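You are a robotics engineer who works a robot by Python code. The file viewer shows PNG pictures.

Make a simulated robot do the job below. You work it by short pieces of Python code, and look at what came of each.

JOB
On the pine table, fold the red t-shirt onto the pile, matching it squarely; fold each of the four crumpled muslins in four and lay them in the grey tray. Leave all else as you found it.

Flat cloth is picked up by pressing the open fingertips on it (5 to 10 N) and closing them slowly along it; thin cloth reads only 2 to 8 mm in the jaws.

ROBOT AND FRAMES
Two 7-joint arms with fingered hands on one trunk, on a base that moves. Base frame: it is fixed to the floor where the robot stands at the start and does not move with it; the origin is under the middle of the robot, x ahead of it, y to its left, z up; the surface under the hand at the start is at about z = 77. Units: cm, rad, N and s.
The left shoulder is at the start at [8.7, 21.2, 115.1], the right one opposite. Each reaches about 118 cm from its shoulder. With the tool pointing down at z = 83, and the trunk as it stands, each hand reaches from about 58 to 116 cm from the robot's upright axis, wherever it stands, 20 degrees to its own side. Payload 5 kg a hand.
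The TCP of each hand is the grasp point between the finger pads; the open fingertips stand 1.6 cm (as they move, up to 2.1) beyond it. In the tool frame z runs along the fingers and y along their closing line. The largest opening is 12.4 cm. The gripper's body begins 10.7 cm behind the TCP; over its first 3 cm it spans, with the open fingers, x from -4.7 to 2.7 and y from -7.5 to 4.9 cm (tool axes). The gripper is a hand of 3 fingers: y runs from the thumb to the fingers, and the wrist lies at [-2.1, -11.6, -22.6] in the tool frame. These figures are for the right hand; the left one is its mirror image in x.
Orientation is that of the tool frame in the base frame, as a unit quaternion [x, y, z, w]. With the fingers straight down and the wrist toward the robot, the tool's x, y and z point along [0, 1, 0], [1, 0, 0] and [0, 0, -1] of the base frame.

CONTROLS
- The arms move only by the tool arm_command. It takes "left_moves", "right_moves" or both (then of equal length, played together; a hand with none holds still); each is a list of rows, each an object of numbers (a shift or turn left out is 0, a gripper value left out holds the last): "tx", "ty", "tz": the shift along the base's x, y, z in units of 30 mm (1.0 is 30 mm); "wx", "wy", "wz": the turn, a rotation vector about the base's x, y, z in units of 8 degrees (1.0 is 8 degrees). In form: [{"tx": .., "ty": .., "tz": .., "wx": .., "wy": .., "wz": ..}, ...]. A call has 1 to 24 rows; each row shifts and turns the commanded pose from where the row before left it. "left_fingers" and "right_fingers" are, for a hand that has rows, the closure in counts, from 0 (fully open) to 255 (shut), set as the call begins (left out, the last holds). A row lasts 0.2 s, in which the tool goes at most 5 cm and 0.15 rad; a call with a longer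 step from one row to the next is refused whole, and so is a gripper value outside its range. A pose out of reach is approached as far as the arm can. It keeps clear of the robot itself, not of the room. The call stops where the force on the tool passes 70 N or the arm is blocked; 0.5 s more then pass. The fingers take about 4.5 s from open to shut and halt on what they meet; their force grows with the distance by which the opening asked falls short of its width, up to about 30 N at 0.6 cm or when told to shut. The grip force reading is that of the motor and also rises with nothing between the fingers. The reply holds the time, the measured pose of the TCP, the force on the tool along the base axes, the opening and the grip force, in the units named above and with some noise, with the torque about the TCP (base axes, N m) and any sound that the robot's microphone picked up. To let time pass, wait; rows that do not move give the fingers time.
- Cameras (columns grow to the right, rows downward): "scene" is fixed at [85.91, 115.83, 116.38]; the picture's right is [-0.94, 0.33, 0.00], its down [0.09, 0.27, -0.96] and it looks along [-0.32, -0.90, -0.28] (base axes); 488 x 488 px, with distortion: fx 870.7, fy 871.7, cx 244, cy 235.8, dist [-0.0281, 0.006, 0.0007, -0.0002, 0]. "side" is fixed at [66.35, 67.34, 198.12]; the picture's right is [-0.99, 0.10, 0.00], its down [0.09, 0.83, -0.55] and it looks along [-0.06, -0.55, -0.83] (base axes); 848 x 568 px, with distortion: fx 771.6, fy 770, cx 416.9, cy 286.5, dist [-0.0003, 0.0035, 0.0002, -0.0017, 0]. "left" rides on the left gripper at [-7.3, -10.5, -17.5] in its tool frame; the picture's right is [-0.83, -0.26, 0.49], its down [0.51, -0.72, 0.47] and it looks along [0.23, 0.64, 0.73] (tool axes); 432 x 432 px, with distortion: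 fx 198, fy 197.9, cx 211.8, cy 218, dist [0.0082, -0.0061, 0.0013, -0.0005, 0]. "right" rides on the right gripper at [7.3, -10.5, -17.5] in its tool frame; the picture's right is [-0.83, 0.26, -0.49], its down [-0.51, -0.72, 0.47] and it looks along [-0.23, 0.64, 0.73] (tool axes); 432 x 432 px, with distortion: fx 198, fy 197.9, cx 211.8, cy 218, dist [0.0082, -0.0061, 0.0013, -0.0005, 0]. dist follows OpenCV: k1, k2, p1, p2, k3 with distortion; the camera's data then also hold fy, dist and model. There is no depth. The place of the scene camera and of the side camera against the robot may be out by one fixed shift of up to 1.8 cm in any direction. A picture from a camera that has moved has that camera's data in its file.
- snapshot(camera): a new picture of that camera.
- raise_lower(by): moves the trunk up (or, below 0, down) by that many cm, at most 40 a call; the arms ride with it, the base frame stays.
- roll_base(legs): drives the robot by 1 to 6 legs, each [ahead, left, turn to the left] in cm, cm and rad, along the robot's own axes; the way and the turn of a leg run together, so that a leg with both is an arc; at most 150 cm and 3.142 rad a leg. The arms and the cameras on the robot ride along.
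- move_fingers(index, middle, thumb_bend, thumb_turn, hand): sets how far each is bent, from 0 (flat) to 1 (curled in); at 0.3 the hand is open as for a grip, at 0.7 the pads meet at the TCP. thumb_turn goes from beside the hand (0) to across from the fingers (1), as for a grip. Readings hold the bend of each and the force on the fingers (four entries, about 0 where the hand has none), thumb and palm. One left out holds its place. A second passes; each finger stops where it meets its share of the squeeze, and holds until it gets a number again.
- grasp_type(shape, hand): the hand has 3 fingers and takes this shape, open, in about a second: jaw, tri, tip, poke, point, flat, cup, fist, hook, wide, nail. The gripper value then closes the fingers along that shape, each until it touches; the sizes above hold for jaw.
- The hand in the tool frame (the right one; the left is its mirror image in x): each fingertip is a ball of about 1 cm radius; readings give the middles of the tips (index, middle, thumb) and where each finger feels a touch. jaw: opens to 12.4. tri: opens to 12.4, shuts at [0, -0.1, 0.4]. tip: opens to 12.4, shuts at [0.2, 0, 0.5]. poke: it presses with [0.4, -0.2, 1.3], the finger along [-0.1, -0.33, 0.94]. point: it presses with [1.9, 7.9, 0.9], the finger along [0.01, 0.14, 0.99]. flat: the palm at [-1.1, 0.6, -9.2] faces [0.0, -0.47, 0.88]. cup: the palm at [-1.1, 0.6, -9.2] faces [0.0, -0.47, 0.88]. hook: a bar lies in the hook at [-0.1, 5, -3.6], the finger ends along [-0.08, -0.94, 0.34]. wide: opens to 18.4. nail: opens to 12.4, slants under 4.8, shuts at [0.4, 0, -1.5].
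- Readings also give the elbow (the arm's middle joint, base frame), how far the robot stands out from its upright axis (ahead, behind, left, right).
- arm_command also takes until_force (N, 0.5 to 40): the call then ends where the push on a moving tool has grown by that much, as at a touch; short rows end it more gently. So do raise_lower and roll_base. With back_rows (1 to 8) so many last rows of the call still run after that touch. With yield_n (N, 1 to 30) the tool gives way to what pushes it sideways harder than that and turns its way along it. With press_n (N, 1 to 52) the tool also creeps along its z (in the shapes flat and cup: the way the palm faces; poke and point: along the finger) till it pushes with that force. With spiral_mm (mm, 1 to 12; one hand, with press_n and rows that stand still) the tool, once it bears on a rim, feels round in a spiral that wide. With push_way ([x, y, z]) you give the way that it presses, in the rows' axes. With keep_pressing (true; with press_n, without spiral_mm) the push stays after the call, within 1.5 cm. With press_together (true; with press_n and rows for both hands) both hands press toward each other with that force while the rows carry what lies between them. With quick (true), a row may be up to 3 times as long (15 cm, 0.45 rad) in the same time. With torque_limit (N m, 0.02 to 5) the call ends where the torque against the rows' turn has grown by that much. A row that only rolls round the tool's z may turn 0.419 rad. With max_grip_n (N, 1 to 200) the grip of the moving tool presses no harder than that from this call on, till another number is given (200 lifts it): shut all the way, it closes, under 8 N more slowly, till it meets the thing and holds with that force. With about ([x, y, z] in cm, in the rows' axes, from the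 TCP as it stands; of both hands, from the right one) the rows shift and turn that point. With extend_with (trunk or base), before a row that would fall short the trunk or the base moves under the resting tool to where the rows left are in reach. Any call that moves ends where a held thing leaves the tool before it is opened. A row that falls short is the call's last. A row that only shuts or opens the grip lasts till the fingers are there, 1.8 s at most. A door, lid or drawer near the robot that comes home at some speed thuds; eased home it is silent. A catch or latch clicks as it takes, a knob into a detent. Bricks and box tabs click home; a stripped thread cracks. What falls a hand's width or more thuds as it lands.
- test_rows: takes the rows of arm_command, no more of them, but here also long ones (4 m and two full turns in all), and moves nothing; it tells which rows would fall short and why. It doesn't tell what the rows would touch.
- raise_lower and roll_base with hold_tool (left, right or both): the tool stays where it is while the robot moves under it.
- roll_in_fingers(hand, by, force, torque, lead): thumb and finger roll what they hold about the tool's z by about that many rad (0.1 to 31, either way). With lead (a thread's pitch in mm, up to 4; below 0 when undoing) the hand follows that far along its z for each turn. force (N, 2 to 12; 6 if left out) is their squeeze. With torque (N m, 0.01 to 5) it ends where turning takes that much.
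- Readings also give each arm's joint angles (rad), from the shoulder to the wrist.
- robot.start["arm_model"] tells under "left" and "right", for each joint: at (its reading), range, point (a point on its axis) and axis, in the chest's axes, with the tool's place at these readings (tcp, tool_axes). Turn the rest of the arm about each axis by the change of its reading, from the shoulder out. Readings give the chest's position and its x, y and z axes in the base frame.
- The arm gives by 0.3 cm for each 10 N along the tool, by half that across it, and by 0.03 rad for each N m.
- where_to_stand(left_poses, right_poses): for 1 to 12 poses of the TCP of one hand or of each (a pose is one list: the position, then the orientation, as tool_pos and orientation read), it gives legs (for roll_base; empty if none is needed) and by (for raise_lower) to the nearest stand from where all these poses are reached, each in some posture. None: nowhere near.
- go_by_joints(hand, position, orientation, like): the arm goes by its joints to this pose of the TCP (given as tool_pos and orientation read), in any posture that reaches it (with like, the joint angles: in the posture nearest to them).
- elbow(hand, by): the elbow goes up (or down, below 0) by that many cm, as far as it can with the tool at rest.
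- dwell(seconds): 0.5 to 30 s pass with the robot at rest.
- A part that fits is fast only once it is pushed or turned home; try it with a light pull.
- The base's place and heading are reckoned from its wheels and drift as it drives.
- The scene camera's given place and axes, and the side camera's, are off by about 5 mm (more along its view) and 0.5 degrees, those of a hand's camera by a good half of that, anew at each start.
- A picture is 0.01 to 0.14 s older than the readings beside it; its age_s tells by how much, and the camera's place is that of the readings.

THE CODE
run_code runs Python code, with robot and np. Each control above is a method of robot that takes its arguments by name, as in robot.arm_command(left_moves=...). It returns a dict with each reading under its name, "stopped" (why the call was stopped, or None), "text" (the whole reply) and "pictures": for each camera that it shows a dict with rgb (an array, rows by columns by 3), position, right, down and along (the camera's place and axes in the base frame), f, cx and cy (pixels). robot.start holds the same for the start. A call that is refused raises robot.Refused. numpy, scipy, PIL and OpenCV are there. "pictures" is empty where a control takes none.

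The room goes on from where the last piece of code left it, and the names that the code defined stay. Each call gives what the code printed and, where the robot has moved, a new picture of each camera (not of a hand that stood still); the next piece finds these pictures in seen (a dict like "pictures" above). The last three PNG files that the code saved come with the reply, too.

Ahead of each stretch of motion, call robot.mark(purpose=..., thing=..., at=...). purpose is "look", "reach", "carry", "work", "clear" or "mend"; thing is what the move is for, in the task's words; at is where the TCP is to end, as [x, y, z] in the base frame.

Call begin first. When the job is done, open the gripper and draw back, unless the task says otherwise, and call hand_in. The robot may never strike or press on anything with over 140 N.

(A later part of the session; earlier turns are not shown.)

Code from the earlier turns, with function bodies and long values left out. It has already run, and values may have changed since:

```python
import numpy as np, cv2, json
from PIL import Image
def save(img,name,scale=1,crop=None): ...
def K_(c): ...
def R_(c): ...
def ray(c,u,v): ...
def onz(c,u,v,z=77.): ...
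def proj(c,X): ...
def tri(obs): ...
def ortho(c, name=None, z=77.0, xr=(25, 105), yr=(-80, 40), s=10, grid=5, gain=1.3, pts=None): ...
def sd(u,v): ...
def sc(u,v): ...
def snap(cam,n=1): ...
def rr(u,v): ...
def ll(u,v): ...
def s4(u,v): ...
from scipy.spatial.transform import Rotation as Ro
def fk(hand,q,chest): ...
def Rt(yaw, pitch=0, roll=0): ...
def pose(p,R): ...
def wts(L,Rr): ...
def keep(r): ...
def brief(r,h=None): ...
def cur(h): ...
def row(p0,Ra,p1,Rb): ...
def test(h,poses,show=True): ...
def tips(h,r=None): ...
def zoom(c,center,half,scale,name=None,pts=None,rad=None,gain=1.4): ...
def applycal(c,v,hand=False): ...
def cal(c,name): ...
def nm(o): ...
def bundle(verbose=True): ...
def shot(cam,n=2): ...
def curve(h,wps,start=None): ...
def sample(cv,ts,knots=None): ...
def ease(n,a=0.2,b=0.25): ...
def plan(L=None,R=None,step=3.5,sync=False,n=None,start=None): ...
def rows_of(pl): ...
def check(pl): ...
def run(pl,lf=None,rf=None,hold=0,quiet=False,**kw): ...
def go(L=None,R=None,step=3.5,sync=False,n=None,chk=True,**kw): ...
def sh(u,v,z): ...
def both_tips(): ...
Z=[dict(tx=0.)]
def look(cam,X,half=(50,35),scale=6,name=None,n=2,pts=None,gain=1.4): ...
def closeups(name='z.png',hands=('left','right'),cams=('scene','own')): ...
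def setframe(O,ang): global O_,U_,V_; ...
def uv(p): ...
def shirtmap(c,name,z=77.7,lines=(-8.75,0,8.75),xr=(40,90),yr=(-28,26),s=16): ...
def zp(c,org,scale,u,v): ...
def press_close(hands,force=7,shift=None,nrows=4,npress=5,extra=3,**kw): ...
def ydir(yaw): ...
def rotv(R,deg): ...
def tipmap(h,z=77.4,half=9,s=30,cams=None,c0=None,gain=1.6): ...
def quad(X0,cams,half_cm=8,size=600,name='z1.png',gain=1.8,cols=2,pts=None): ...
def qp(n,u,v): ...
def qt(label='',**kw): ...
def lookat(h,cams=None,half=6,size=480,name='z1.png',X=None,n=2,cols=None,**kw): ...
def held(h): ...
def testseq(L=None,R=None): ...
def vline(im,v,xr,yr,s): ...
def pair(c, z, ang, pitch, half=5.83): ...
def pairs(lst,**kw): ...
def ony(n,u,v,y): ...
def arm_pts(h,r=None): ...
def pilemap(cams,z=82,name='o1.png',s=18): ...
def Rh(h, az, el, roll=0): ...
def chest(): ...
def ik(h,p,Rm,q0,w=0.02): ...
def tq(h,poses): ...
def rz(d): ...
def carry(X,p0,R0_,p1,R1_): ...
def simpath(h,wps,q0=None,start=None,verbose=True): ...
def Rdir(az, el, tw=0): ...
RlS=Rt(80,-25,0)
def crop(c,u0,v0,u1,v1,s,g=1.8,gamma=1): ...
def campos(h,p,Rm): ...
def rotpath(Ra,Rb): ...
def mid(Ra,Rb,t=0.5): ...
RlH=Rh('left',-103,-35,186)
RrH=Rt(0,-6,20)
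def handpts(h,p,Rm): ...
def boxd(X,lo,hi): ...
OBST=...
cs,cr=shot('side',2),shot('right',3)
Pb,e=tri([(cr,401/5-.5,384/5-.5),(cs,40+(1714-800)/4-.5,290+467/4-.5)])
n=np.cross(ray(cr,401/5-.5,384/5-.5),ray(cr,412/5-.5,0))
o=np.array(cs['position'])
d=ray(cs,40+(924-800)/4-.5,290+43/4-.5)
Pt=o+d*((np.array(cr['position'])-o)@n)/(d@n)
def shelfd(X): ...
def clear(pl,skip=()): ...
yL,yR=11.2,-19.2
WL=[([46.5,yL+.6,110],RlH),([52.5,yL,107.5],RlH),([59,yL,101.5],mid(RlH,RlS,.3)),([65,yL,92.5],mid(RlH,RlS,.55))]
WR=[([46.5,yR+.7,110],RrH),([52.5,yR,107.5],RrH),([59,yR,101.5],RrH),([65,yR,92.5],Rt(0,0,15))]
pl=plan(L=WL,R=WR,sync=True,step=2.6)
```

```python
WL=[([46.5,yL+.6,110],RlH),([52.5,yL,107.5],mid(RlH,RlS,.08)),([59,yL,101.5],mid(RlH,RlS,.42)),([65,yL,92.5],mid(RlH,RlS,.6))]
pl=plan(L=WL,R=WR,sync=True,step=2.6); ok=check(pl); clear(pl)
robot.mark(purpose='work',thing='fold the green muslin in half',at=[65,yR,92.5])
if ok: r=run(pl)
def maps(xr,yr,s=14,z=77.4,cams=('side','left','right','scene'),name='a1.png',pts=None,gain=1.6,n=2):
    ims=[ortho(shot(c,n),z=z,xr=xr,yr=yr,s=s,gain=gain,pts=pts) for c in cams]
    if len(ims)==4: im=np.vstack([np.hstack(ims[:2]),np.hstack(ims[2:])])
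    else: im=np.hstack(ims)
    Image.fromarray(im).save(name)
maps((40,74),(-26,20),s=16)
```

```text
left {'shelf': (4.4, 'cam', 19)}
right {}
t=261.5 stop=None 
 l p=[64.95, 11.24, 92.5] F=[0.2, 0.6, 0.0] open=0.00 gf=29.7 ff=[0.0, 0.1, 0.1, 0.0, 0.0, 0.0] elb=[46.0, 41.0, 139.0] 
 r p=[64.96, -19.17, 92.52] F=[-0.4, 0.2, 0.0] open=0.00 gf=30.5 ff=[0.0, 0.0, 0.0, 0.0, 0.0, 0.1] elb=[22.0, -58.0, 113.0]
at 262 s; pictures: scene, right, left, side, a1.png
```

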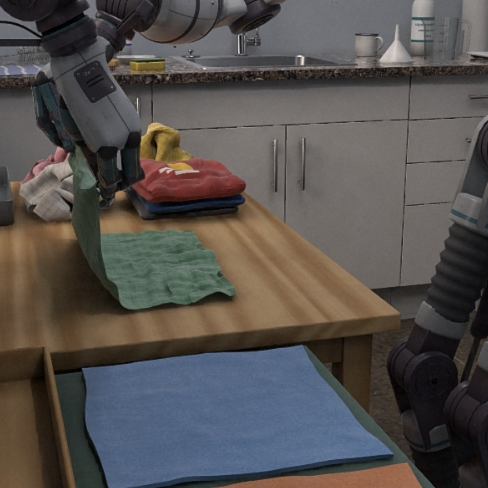

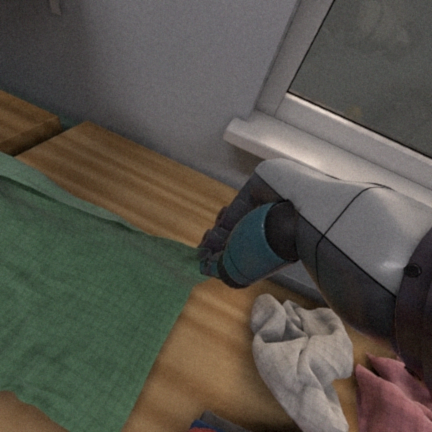

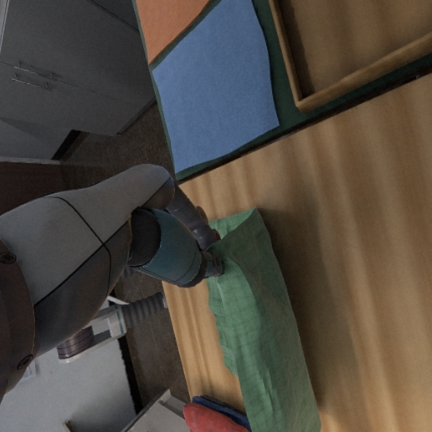

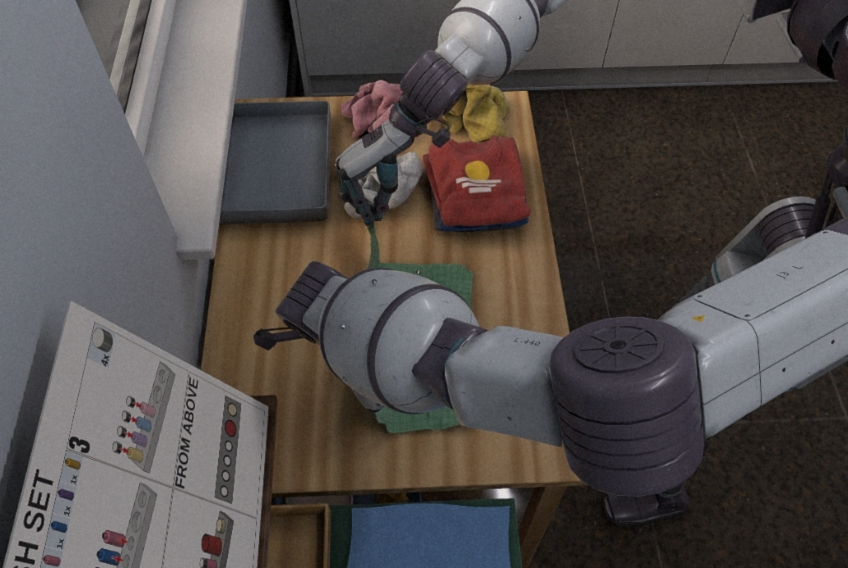

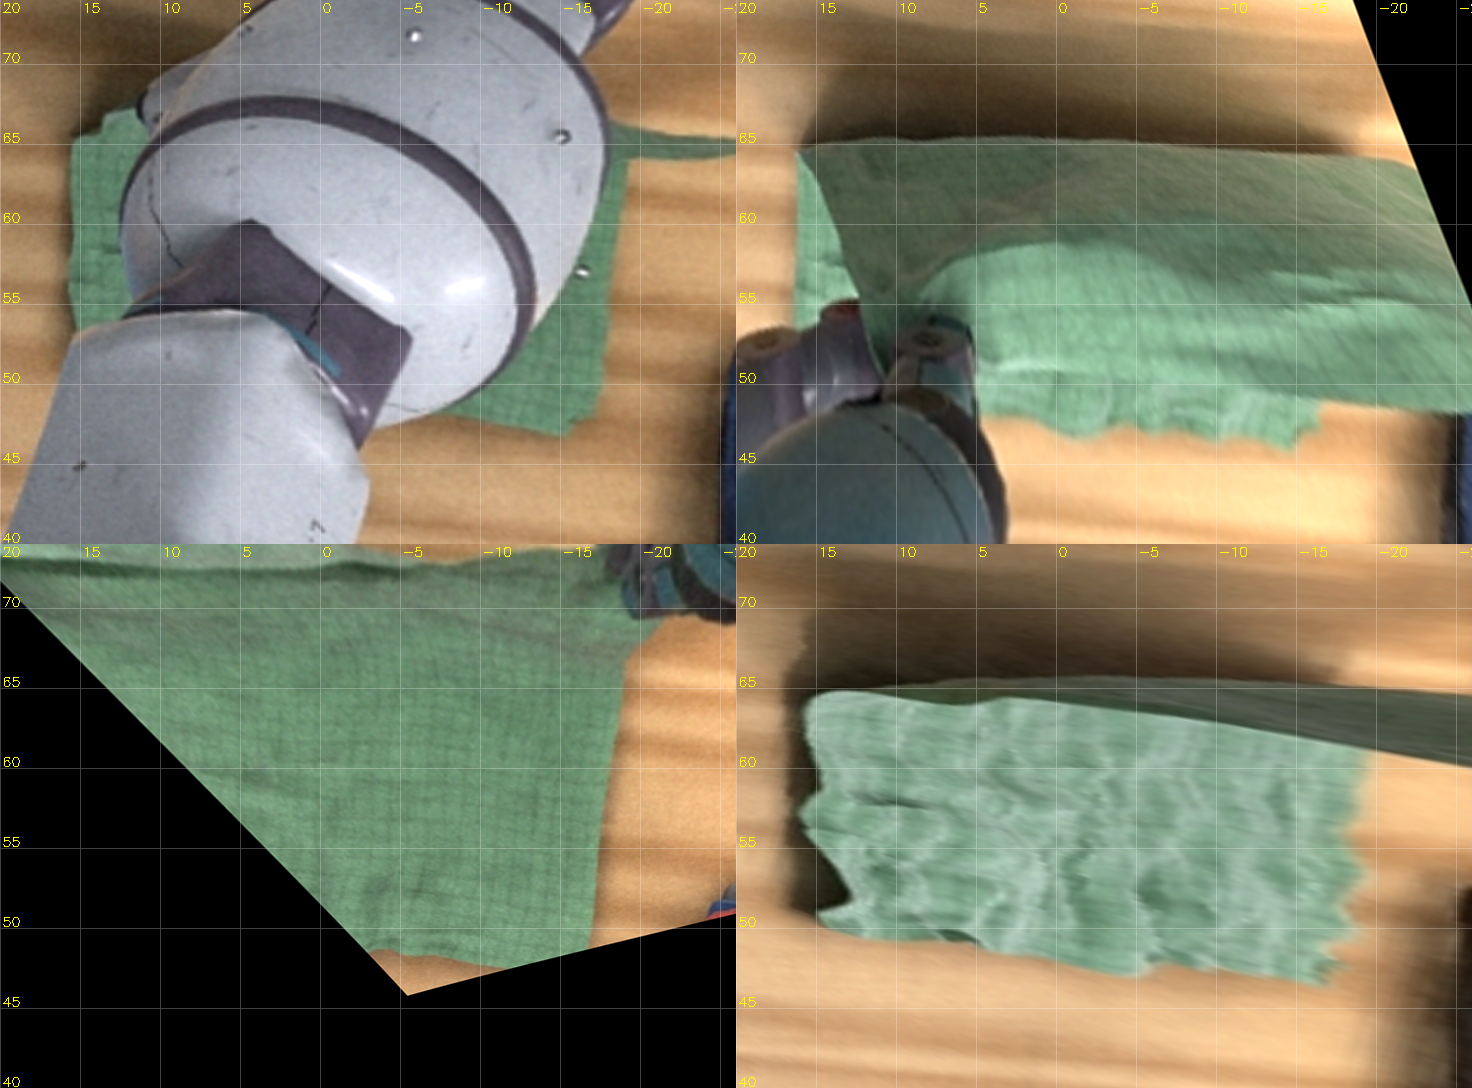

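```python
Rl_a=cur('left')[1]; RlE=Rt(88,-28,0); RrE=Rt(-5,22,10)
WL=[([61.5,12.6,90.5],mid(Rl_a,RlE,.4)),([56,13.8,86],mid(Rl_a,RlE,.8)),([52,14.3,81.3],RlE)]
WR=[([59.5,-17.6,90.5],Rt(-2,8,13)),([53,-16.2,86],Rt(-4,16,11)),([48.4,-15.6,81.0],RrE)]
pl=plan(L=WL,R=WR,sync=True,step=2.2); ok=check(pl); clear(pl); print(np.round(np.linalg.norm(pl['left'][0]-pl['right'][0],axis=1),1))
if ok: r=run(pl); maps((40,74),(-26,20),s=16)
```

```text
left {'shelf': (4.5, 'cam', 0), 'table': (6.4, 'knuckle', 12)}
right {'table': (5.7, 'thumb', 12), 'pile': (3.3, 'body', 12)}
[30.4 30.4 30.3 30.3 30.3 30.2 30.2 30.2 30.1 30.1 30.1 30.1 30.1]
t=264.5 stop=None 
 l p=[51.99, 14.3, 81.29] F=[0.1, 0.8, 0.2] open=0.00 gf=29.6 ff=[0.0, 0.1, 0.0, 0.0, 0.1, 0.0] elb=[39.0, 51.0, 129.0] 
 r p=[48.39, -15.67, 81.0] F=[0.0, -0.3, 0.5] open=0.00 gf=29.9 ff=[0.1, 0.0, 0.0, 0.0, 0.1, 0.0] elb=[7.0, -57.0, 105.0]
at 265 s; pictures: scene, right, left, side, a1.png
```

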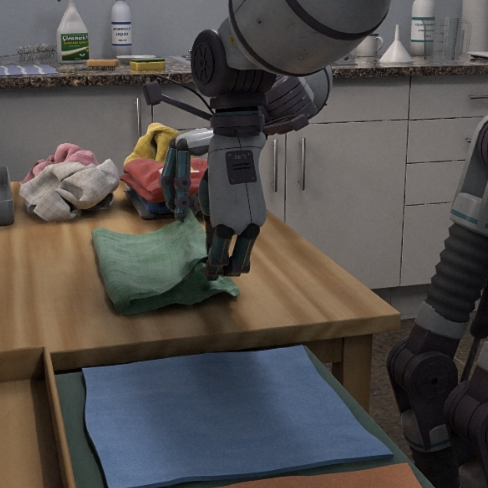

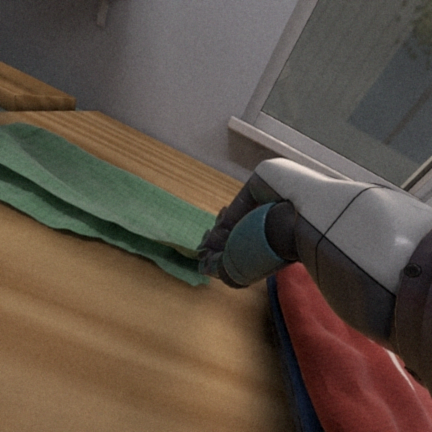

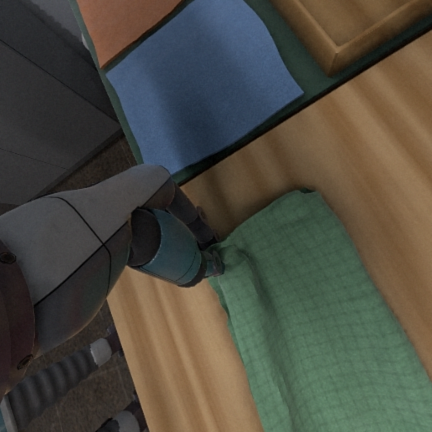

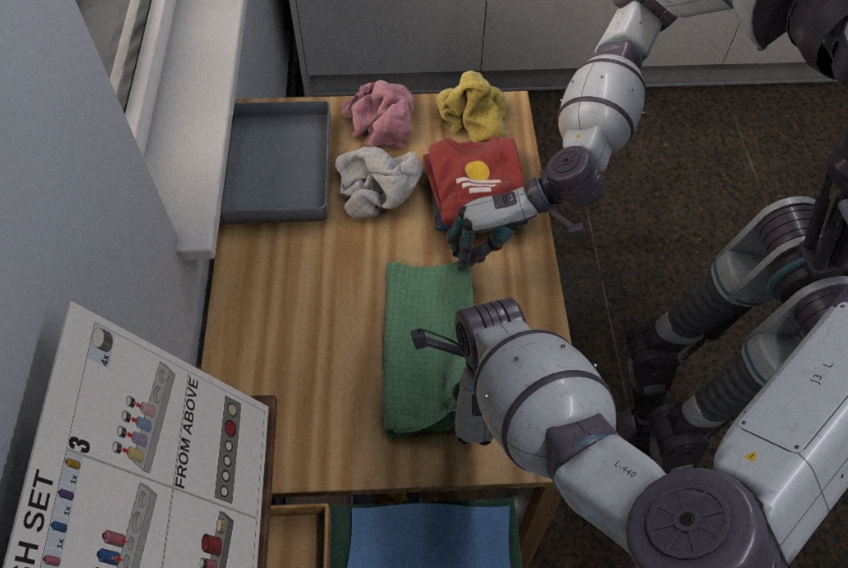

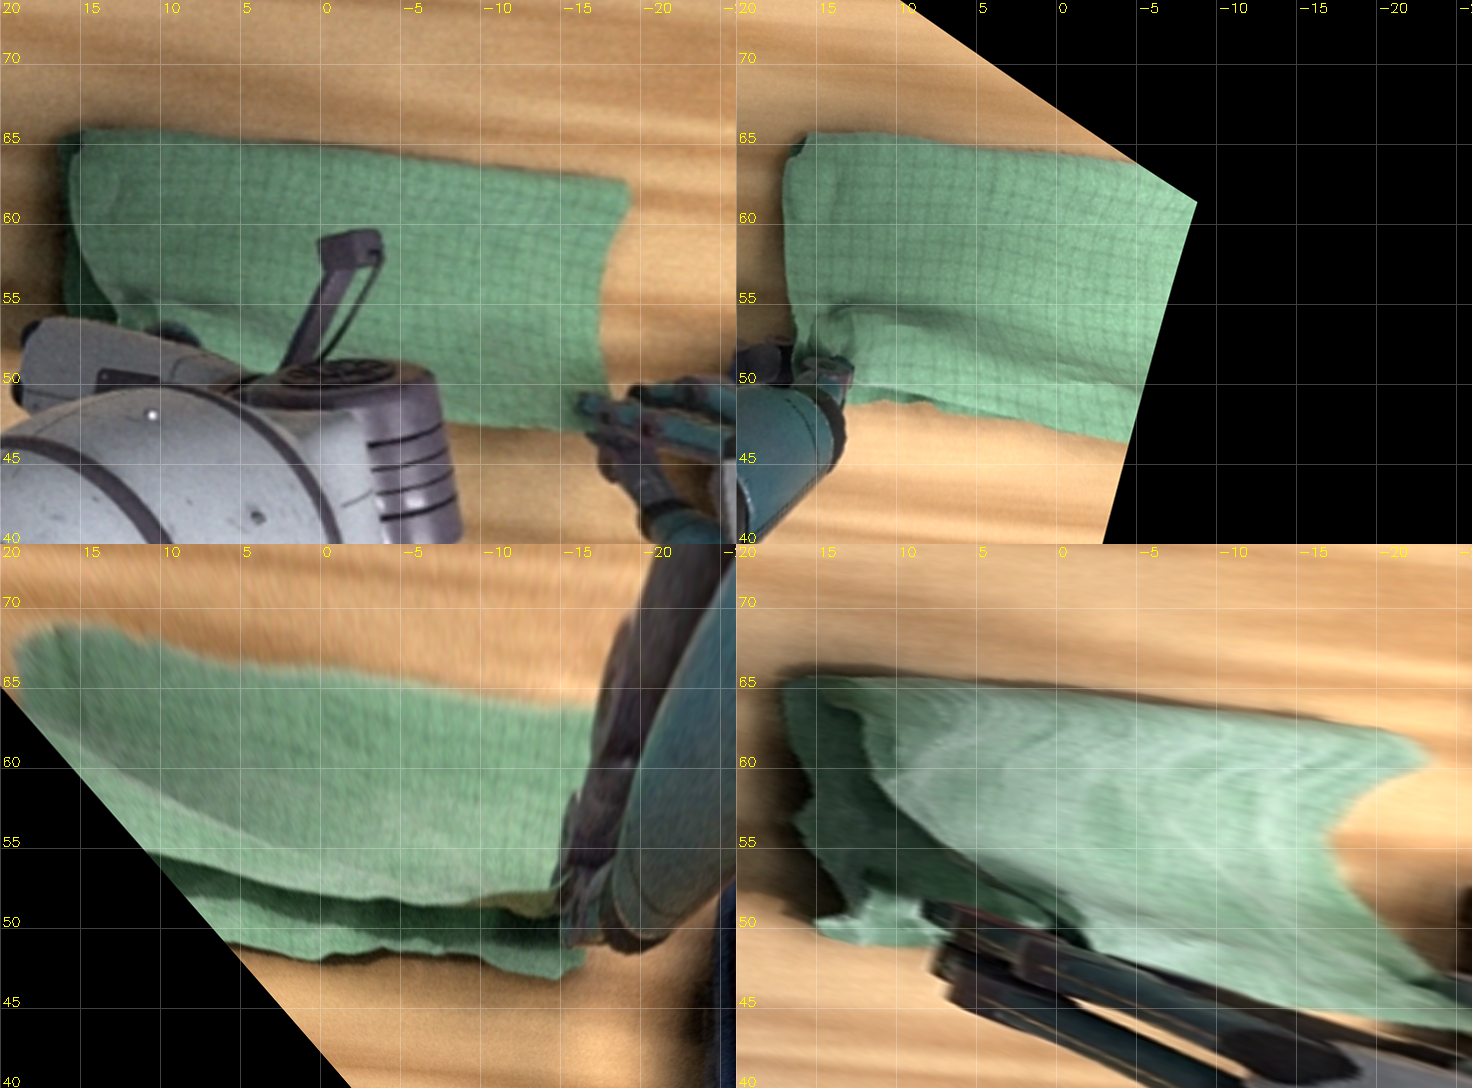

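```python
def pair2(c,z,ang,pitch=0,lean=12,half=4.6):
    # crease direction azimuth ang (deg); right far, left near; lean: fingers point to +crease dir; pitch>0: fingers point toward -y side
    a=np.radians(ang); U=np.array([np.cos(a),np.sin(a),0]); V=np.array([-U[1],U[0],0]); c=np.array([c[0],c[1],z],float)
    T=Ro.from_rotvec(-np.radians(pitch)*U).as_matrix()@Ro.from_rotvec(-np.radians(lean)*V).as_matrix()
    return (c-half*U,T@Rt(ang-90)),(c+half*U,T@Rt(ang+90))
Lp,Rp=pair2((56,-0.9),83,-5.5); print(Lp[1][:,2],pair2((56,0),83,0,30)[0][1][:,2])
pL,RL=cur('left'); pR,RR=cur('right')
preL=[(pL+[0,4,5],RL),([52,14,93],Rt(20,0,0)),([52,8,90],Rt(-50,0,0))]; preR=[(pR+[-3,-1,4],RR),([52,-14,91],Rt(30,10,5)),([58,-8,89],Rt(60,0,0))]
for half in (4.2,4.6,5.2):
    Lp,Rp=pair2((56,-0.9),79,-5.5,half=half); print(half); testseq(L=preL+[Lp],R=preR+[Rp])
Lp,Rp=pair2((56,-0.9),79,-5.5)
seq=[pair2((56,-0.9),79,-5.5),pair2((58,-5),99,-5.5),pair2((74,-30),101,-4,0,16),pair2((82,-52),97,-3.5,0,20),pair2((82.7,-44),91,-3.5,15,20),pair2((83,-34),82,-3.5,35,20)]
testseq(L=preL+[s[0] for s in seq],R=preR+[s[1] for s in seq])
def pose7(p,Rm): return [float(v) for v in p]+[float(v) for v in Ro.from_matrix(Rm).as_quat()]
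w=robot.where_to_stand(left_poses=[pose7(*s[0]) for s in seq],right_poses=[pose7(*s[1]) for s in seq]); print({k:v for k,v in w.items() if k!='pictures'})
seq2=seq[:3]+[pair2((82.7,-42),97,-3.5,0,20),pair2((82,-51),91,-3.5,-15,20),pair2((81.6,-60),83,-3.5,-35,20)]
w=robot.where_to_stand(left_poses=[pose7(*s[0]) for s in seq2],right_poses=[pose7(*s[1]) for s in seq2]); print({k:v for k,v in w.items() if k!='pictures'})
```

```text
[ 0.20695451 -0.01992745 -0.9781476 ] [ 0.20791169 -0.4890738  -0.84710067]
4.2
OK
4.6
OK
5.2
OK
left hand would fall short: row 7, 8 (row 7: joint 2 at its end (1 is at the shoulder); short by 5.4 cm and 0.017 rad; another posture of the arm reaches the last pose; with extend_with the robot looks for a place from which the rows are in reach)
left fingertips at the last pose, as now bent (base frame): [[77.7, -34.8, 81.7], [79.8, -33.6, 82.0], [78.4, -33.5, 81.3]]
right fingertips at the last pose, as now bent (base frame): [[86.9, -34.3, 81.1], [89.1, -34.4, 82.3], [87.7, -35.2, 82.2]]
{'stopped': None, 'text': 'legs: [[7.5, -15.0, 0.0]]\nby: -20.0', 'legs': [[7.5, -15.0, 0.0]], 'by': -20.0}
{'stopped': None, 'text': 'legs: [[7.5, -37.5, 0.0]]\nby: -20.0', 'legs': [[7.5, -37.5, 0.0]], 'by': -20.0}
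at 265 s; pictures: scene, side
```

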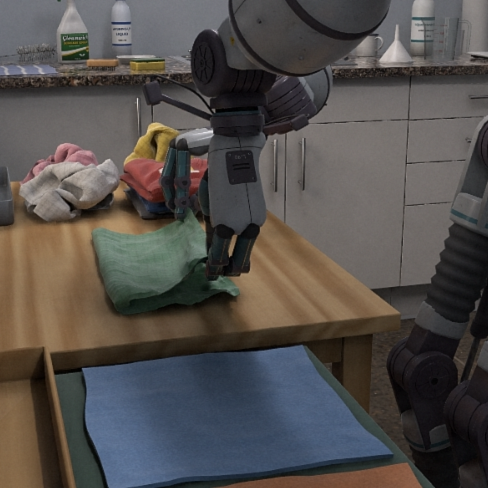

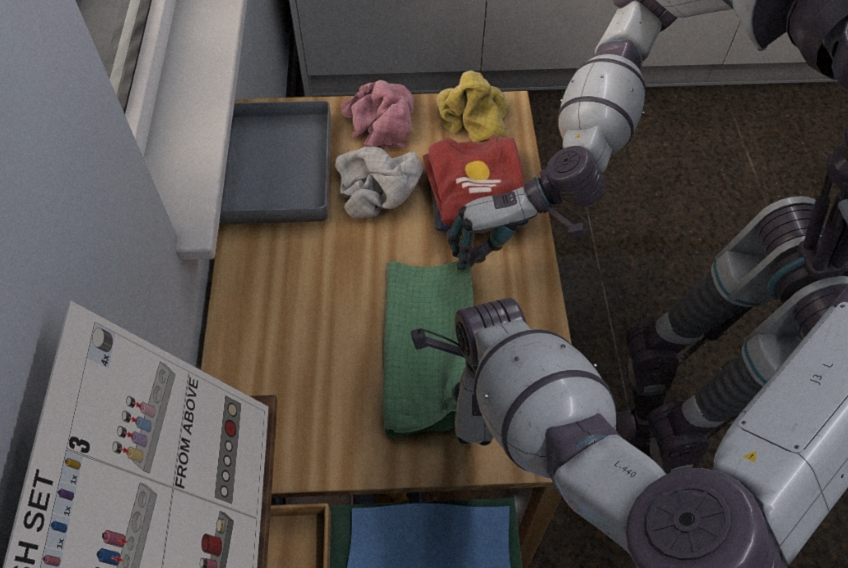

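```python
robot.mark(purpose='clear',thing='corners of the green muslin',at=[float(v) for v in pR+[-3,-1,4]])
r=keep(robot.arm_command(left_moves=Z*3,right_moves=Z*3,left_fingers=180,right_fingers=180)); brief(r)
Lp,Rp=pair2((56.3,-0.9),85,-5.5)
WL=[(pL+[-0.3,3.0,4.0],RL),([51,16,91],Rt(55,-10,0)),([51,12,91],Rt(-20,0,0)),([51.5,4,88.5],Rt(-70,0,5)),Lp]
WR=[(pR+[-3,-0.8,2.2],RR),([47,-16,89],Rt(10,15,8)),([54,-13,90],Rt(40,5,0)),([59.5,-6,88.5],Rt(70,0,-8)),Rp]
pl=plan(L=WL,R=WR,sync=True); ok=check(pl); clear(pl); print(len(pl['left'][0]))
robot.mark(purpose='reach',thing='mid-line of the green muslin',at=[float(v) for v in Rp[0]])
if ok: r=run(pl); maps((42,72),(-22,20),s=18,z=77.7)
```

```text
t=266.3 stop=None 
 l p=[52.0, 14.3, 81.28] F=[0.2, 1.1, 0.2] open=3.66 gf=0.1 ff=[0.0, 0.0, 0.0, 0.0, 0.0, 0.0] elb=[39.0, 51.0, 129.0] 
 r p=[48.38, -15.67, 80.98] F=[0.0, -0.2, 0.5] open=3.43 gf=0.2 ff=[0.0, 0.0, 0.0, 0.1, 0.0, 0.0] elb=[7.0, -57.0, 105.0]
left {'table': (6.4, 'knuckle', 0)}
right {'table': (5.7, 'thumb', 0), 'pile': (3.3, 'body', 0)}
30
t=273.1 stop=None 
 l p=[51.8, -0.43, 85.0] F=[0.0, 0.7, 0.1] open=3.66 gf=0.0 ff=[0.0, 0.1, 0.1, 0.0, 0.0, 0.1] elb=[46.0, 41.0, 140.0] 
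 r p=[60.83, -1.36, 85.04] F=[-0.5, 0.4, 0.3] open=3.43 gf=0.1 ff=[0.0, 0.0, 0.0, 0.0, 0.1, 0.0] elb=[35.0, -50.0, 116.0]
at 273 s; pictures: scene, right, left, side, a1.png
```

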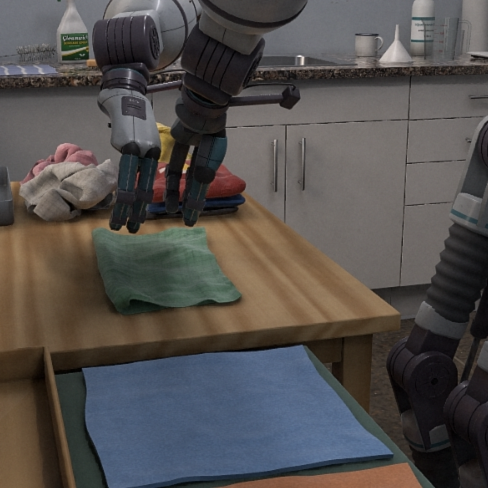

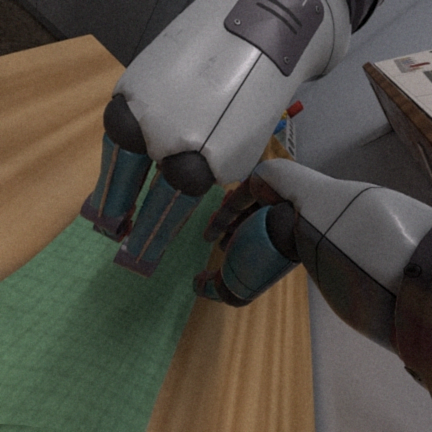

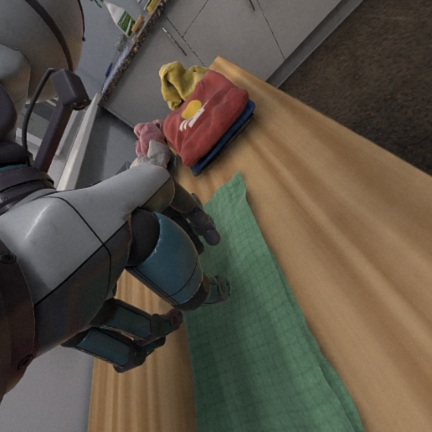

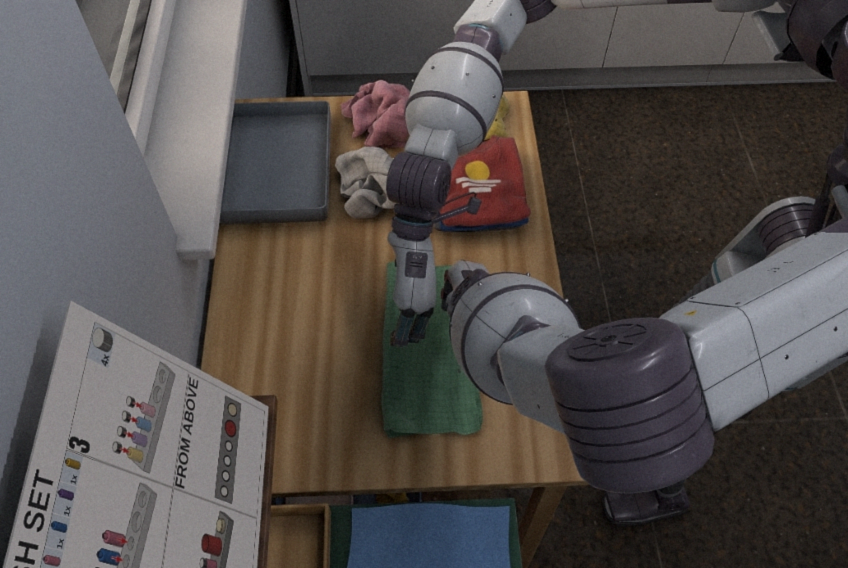

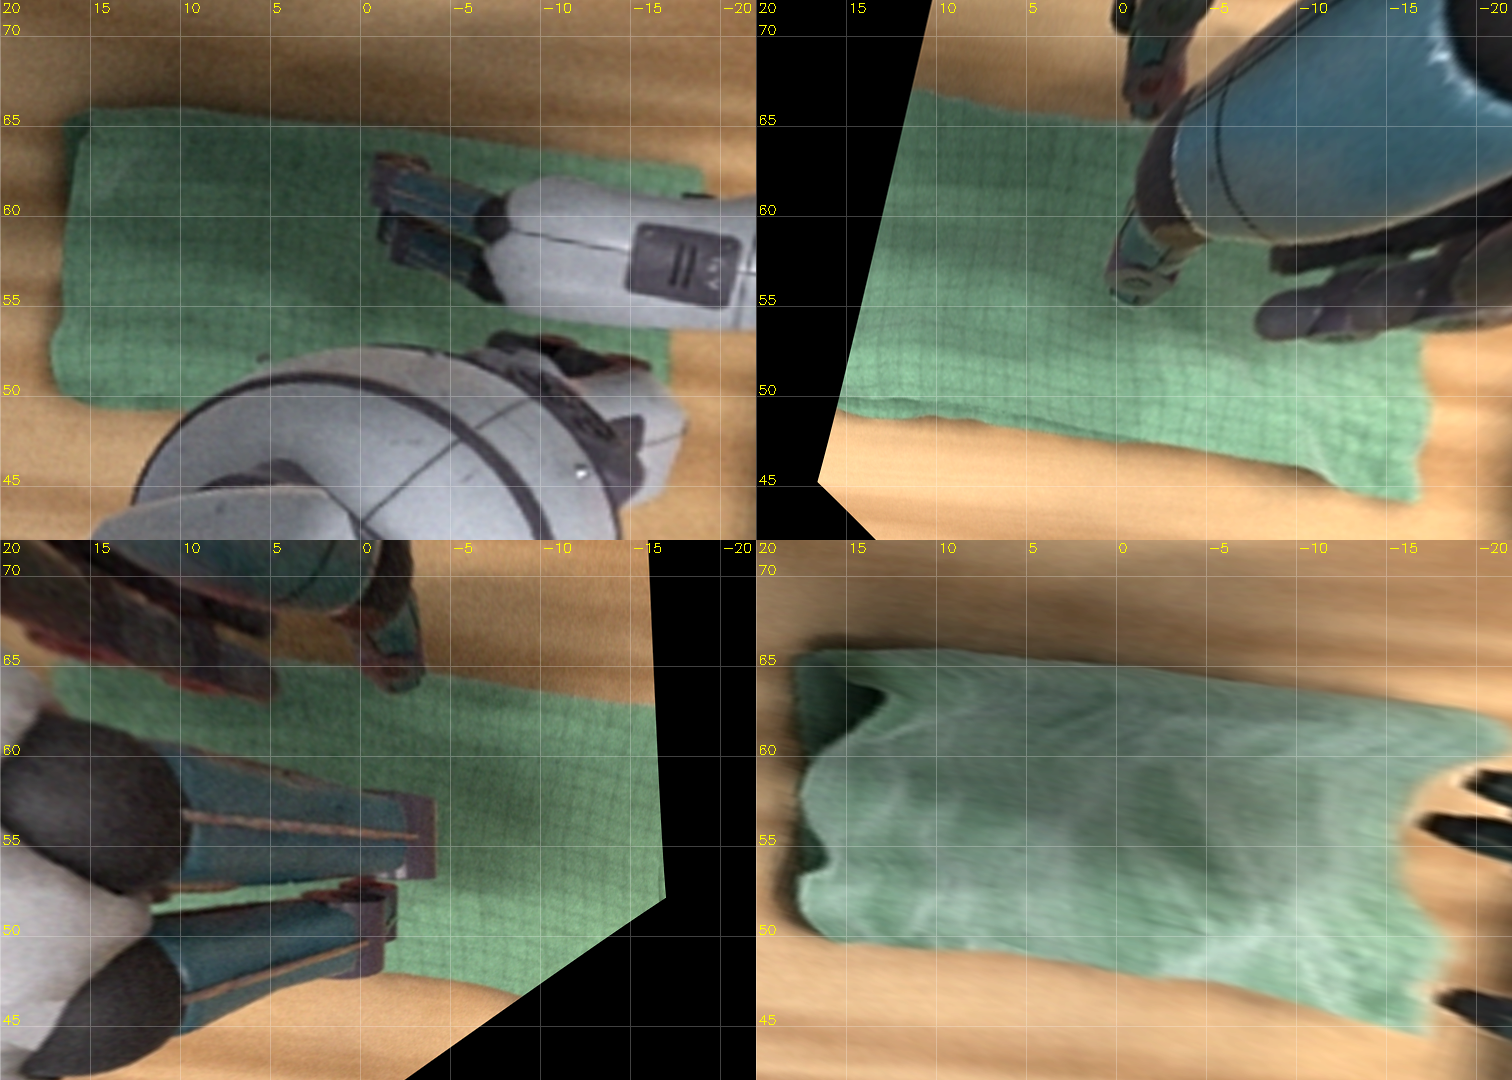

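```python
cs=shot('side',4)
im=np.hstack([ortho(cs,z=zz,xr=(68,100),yr=(-68,-24),s=18,gain=2.2) for zz in (77.5,81)]); Image.fromarray(im).save('a1.png')
import re
def tqs(L,R):
    kw={}
    for h,w in (('left',L),('right',R)):
        if not w: continue
        p,Rm=cur(h); rows=[]
        for q,Q in w: rows.append(row(p,Rm,q,Q)); p,Rm=np.array(q,float),Q
        kw[h+'_moves']=rows
    t=robot.test_rows(**kw)['text']
    return 'OK' if 'every row is in reach' in t else ' | '.join(l[:210] for l in t.split('\n') if 'fall short' in l)
base=[pair2((58,-5),99,-5.5),pair2((72,-30),101,-4,10,16)]
for y,z,pit in [(-52,97,10),(-52,97,20),(-52,97,30),(-49,95,20),(-45,92,25),(-45,92,35),(-40,87,35),(-34,82,35),(-34,82,45),(-38,82,45),(-44,82,45)]:
    s=base+[pair2((83+0.06*(y+38),y),z,-3.5,pit,20)]
    print((y,z,pit),tqs([a[0] for a in s],[a[1] for a in s]))
```

```text
(-52, 97, 10) left hand would fall short: row 3 (row 3: joint 2 at its end (1 is at the shoulder); short by 3.1 cm and 0.0 rad; the last pose is in reach with the trunk moved by -5.0 cm; with extend_with the robot looks for 
(-52, 97, 20) left hand would fall short: row 3 (row 3: joint 2 at its end (1 is at the shoulder); short by 1.1 cm and 0.0 rad; the last pose is in reach with the trunk moved by -15.0 cm; with extend_with the robot looks for
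(-52, 97, 30) OK
(-49, 95, 20) OK
(-45, 92, 25) OK
(-45, 92, 35) OK
(-40, 87, 35) OK
(-34, 82, 35) OK
(-34, 82, 45) OK
(-38, 82, 45) left hand would fall short: row 3 (row 3: the arm is stretched; short by 0.5 cm and 0.017 rad; the last pose is in reach with the trunk moved by -10.0 cm; with extend_with the robot looks for a place from which
(-44, 82, 45) left hand would fall short: row 3 (row 3: the arm is stretched; short by 2.5 cm and 0.052 rad; the last pose is in reach with the trunk moved by -15.0 cm; with extend_with the robot looks for a place from which
at 273 s; pictures: scene, side, a1.png
```

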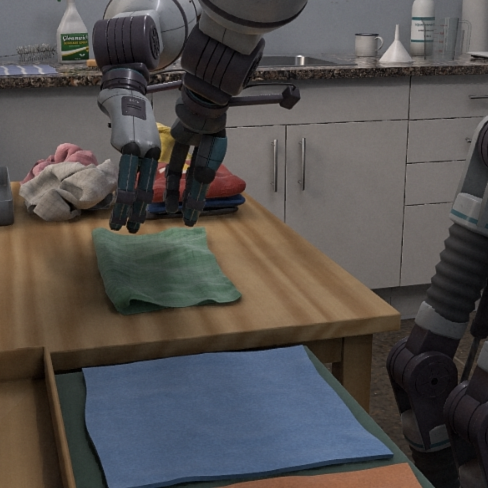

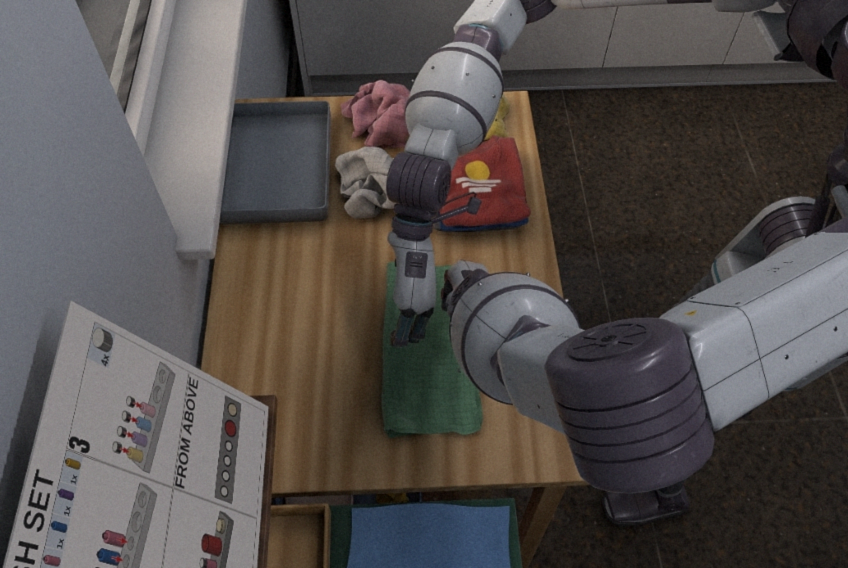

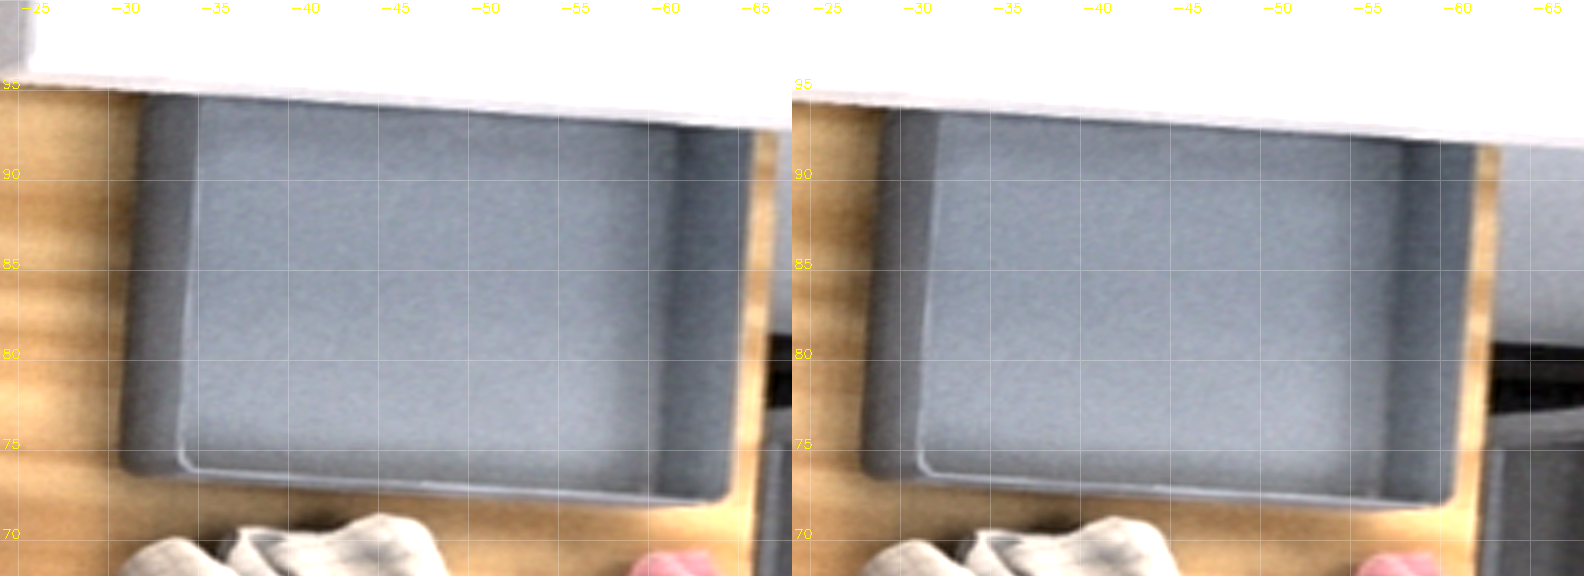

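```python
cen=(55.8,-0.6)
Lp,Rp=pair2(cen,79.9,-5)
robot.mark(purpose='reach',thing='mid-line of the green muslin',at=[float(v) for v in Rp[0]])
go(L=[Lp],R=[Rp],step=2.2,quiet=True)
r=press_close(['left','right'],force=7,npress=5,nrows=1,extra=6)
Lq,Rq=pair2(cen,83,-5)
robot.mark(purpose='work',thing='fold the green muslin in four',at=[float(v) for v in Rq[0]])
r=go(L=[Lq],R=[Rq],step=1.5)
maps((42,72),(-22,20),s=18,z=77.7)
```

```text
t=275.4 stop=None 
 l p=[51.28, -0.29, 78.74] F=[0.0, 0.8, 0.1] open=3.66 gf=0.0 ff=[0.0, 0.1, 0.0, 0.0, 0.0, 0.1] elb=[46.0, 41.0, 134.0] 
 r p=[60.56, -0.85, 78.96] F=[-1.5, 0.3, 6.1] open=3.43 gf=0.1 ff=[5.4, 0.0, 0.0, 0.0, 0.0, 0.1] elb=[34.0, -48.0, 113.0]
t=279.4 stop=None 
 l p=[51.42, -0.43, 78.65] F=[-1.5, 1.4, 9.5] open=0.00 gf=30.1 ff=[0.0, 0.1, 0.1, 0.0, 0.1, 0.0] elb=[46.0, 41.0, 133.0] 
 r p=[60.52, -0.87, 78.98] F=[-1.6, -0.3, 5.3] open=0.00 gf=29.7 ff=[0.0, 0.0, 0.0, 0.0, 0.1, 0.0] elb=[34.0, -48.0, 113.0]
left [[-0.87, 0.45, 0.52], [1.57, 0.13, 0.46], [0.24, -0.44, 0.3]]
right [[0.92, 0.38, 0.45], [-1.42, 0.13, 0.41], [-0.06, -0.4, 0.26]]
t=280.7 stop=None 
 l p=[51.33, -0.04, 82.71] F=[0.0, 0.7, -0.4] open=0.00 gf=24.4 ff=[0.0, 0.0, 0.1, 0.1, 0.0, 0.1] elb=[45.0, 42.0, 137.0] 
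 r p=[60.58, -1.1, 82.75] F=[-0.4, 0.1, 0.3] open=0.00 gf=12.5 ff=[0.0, 0.0, 0.0, 0.0, 0.0, 0.0] elb=[34.0, -49.0, 114.0]
at 281 s; pictures: scene, right, left, side, a1.png
```

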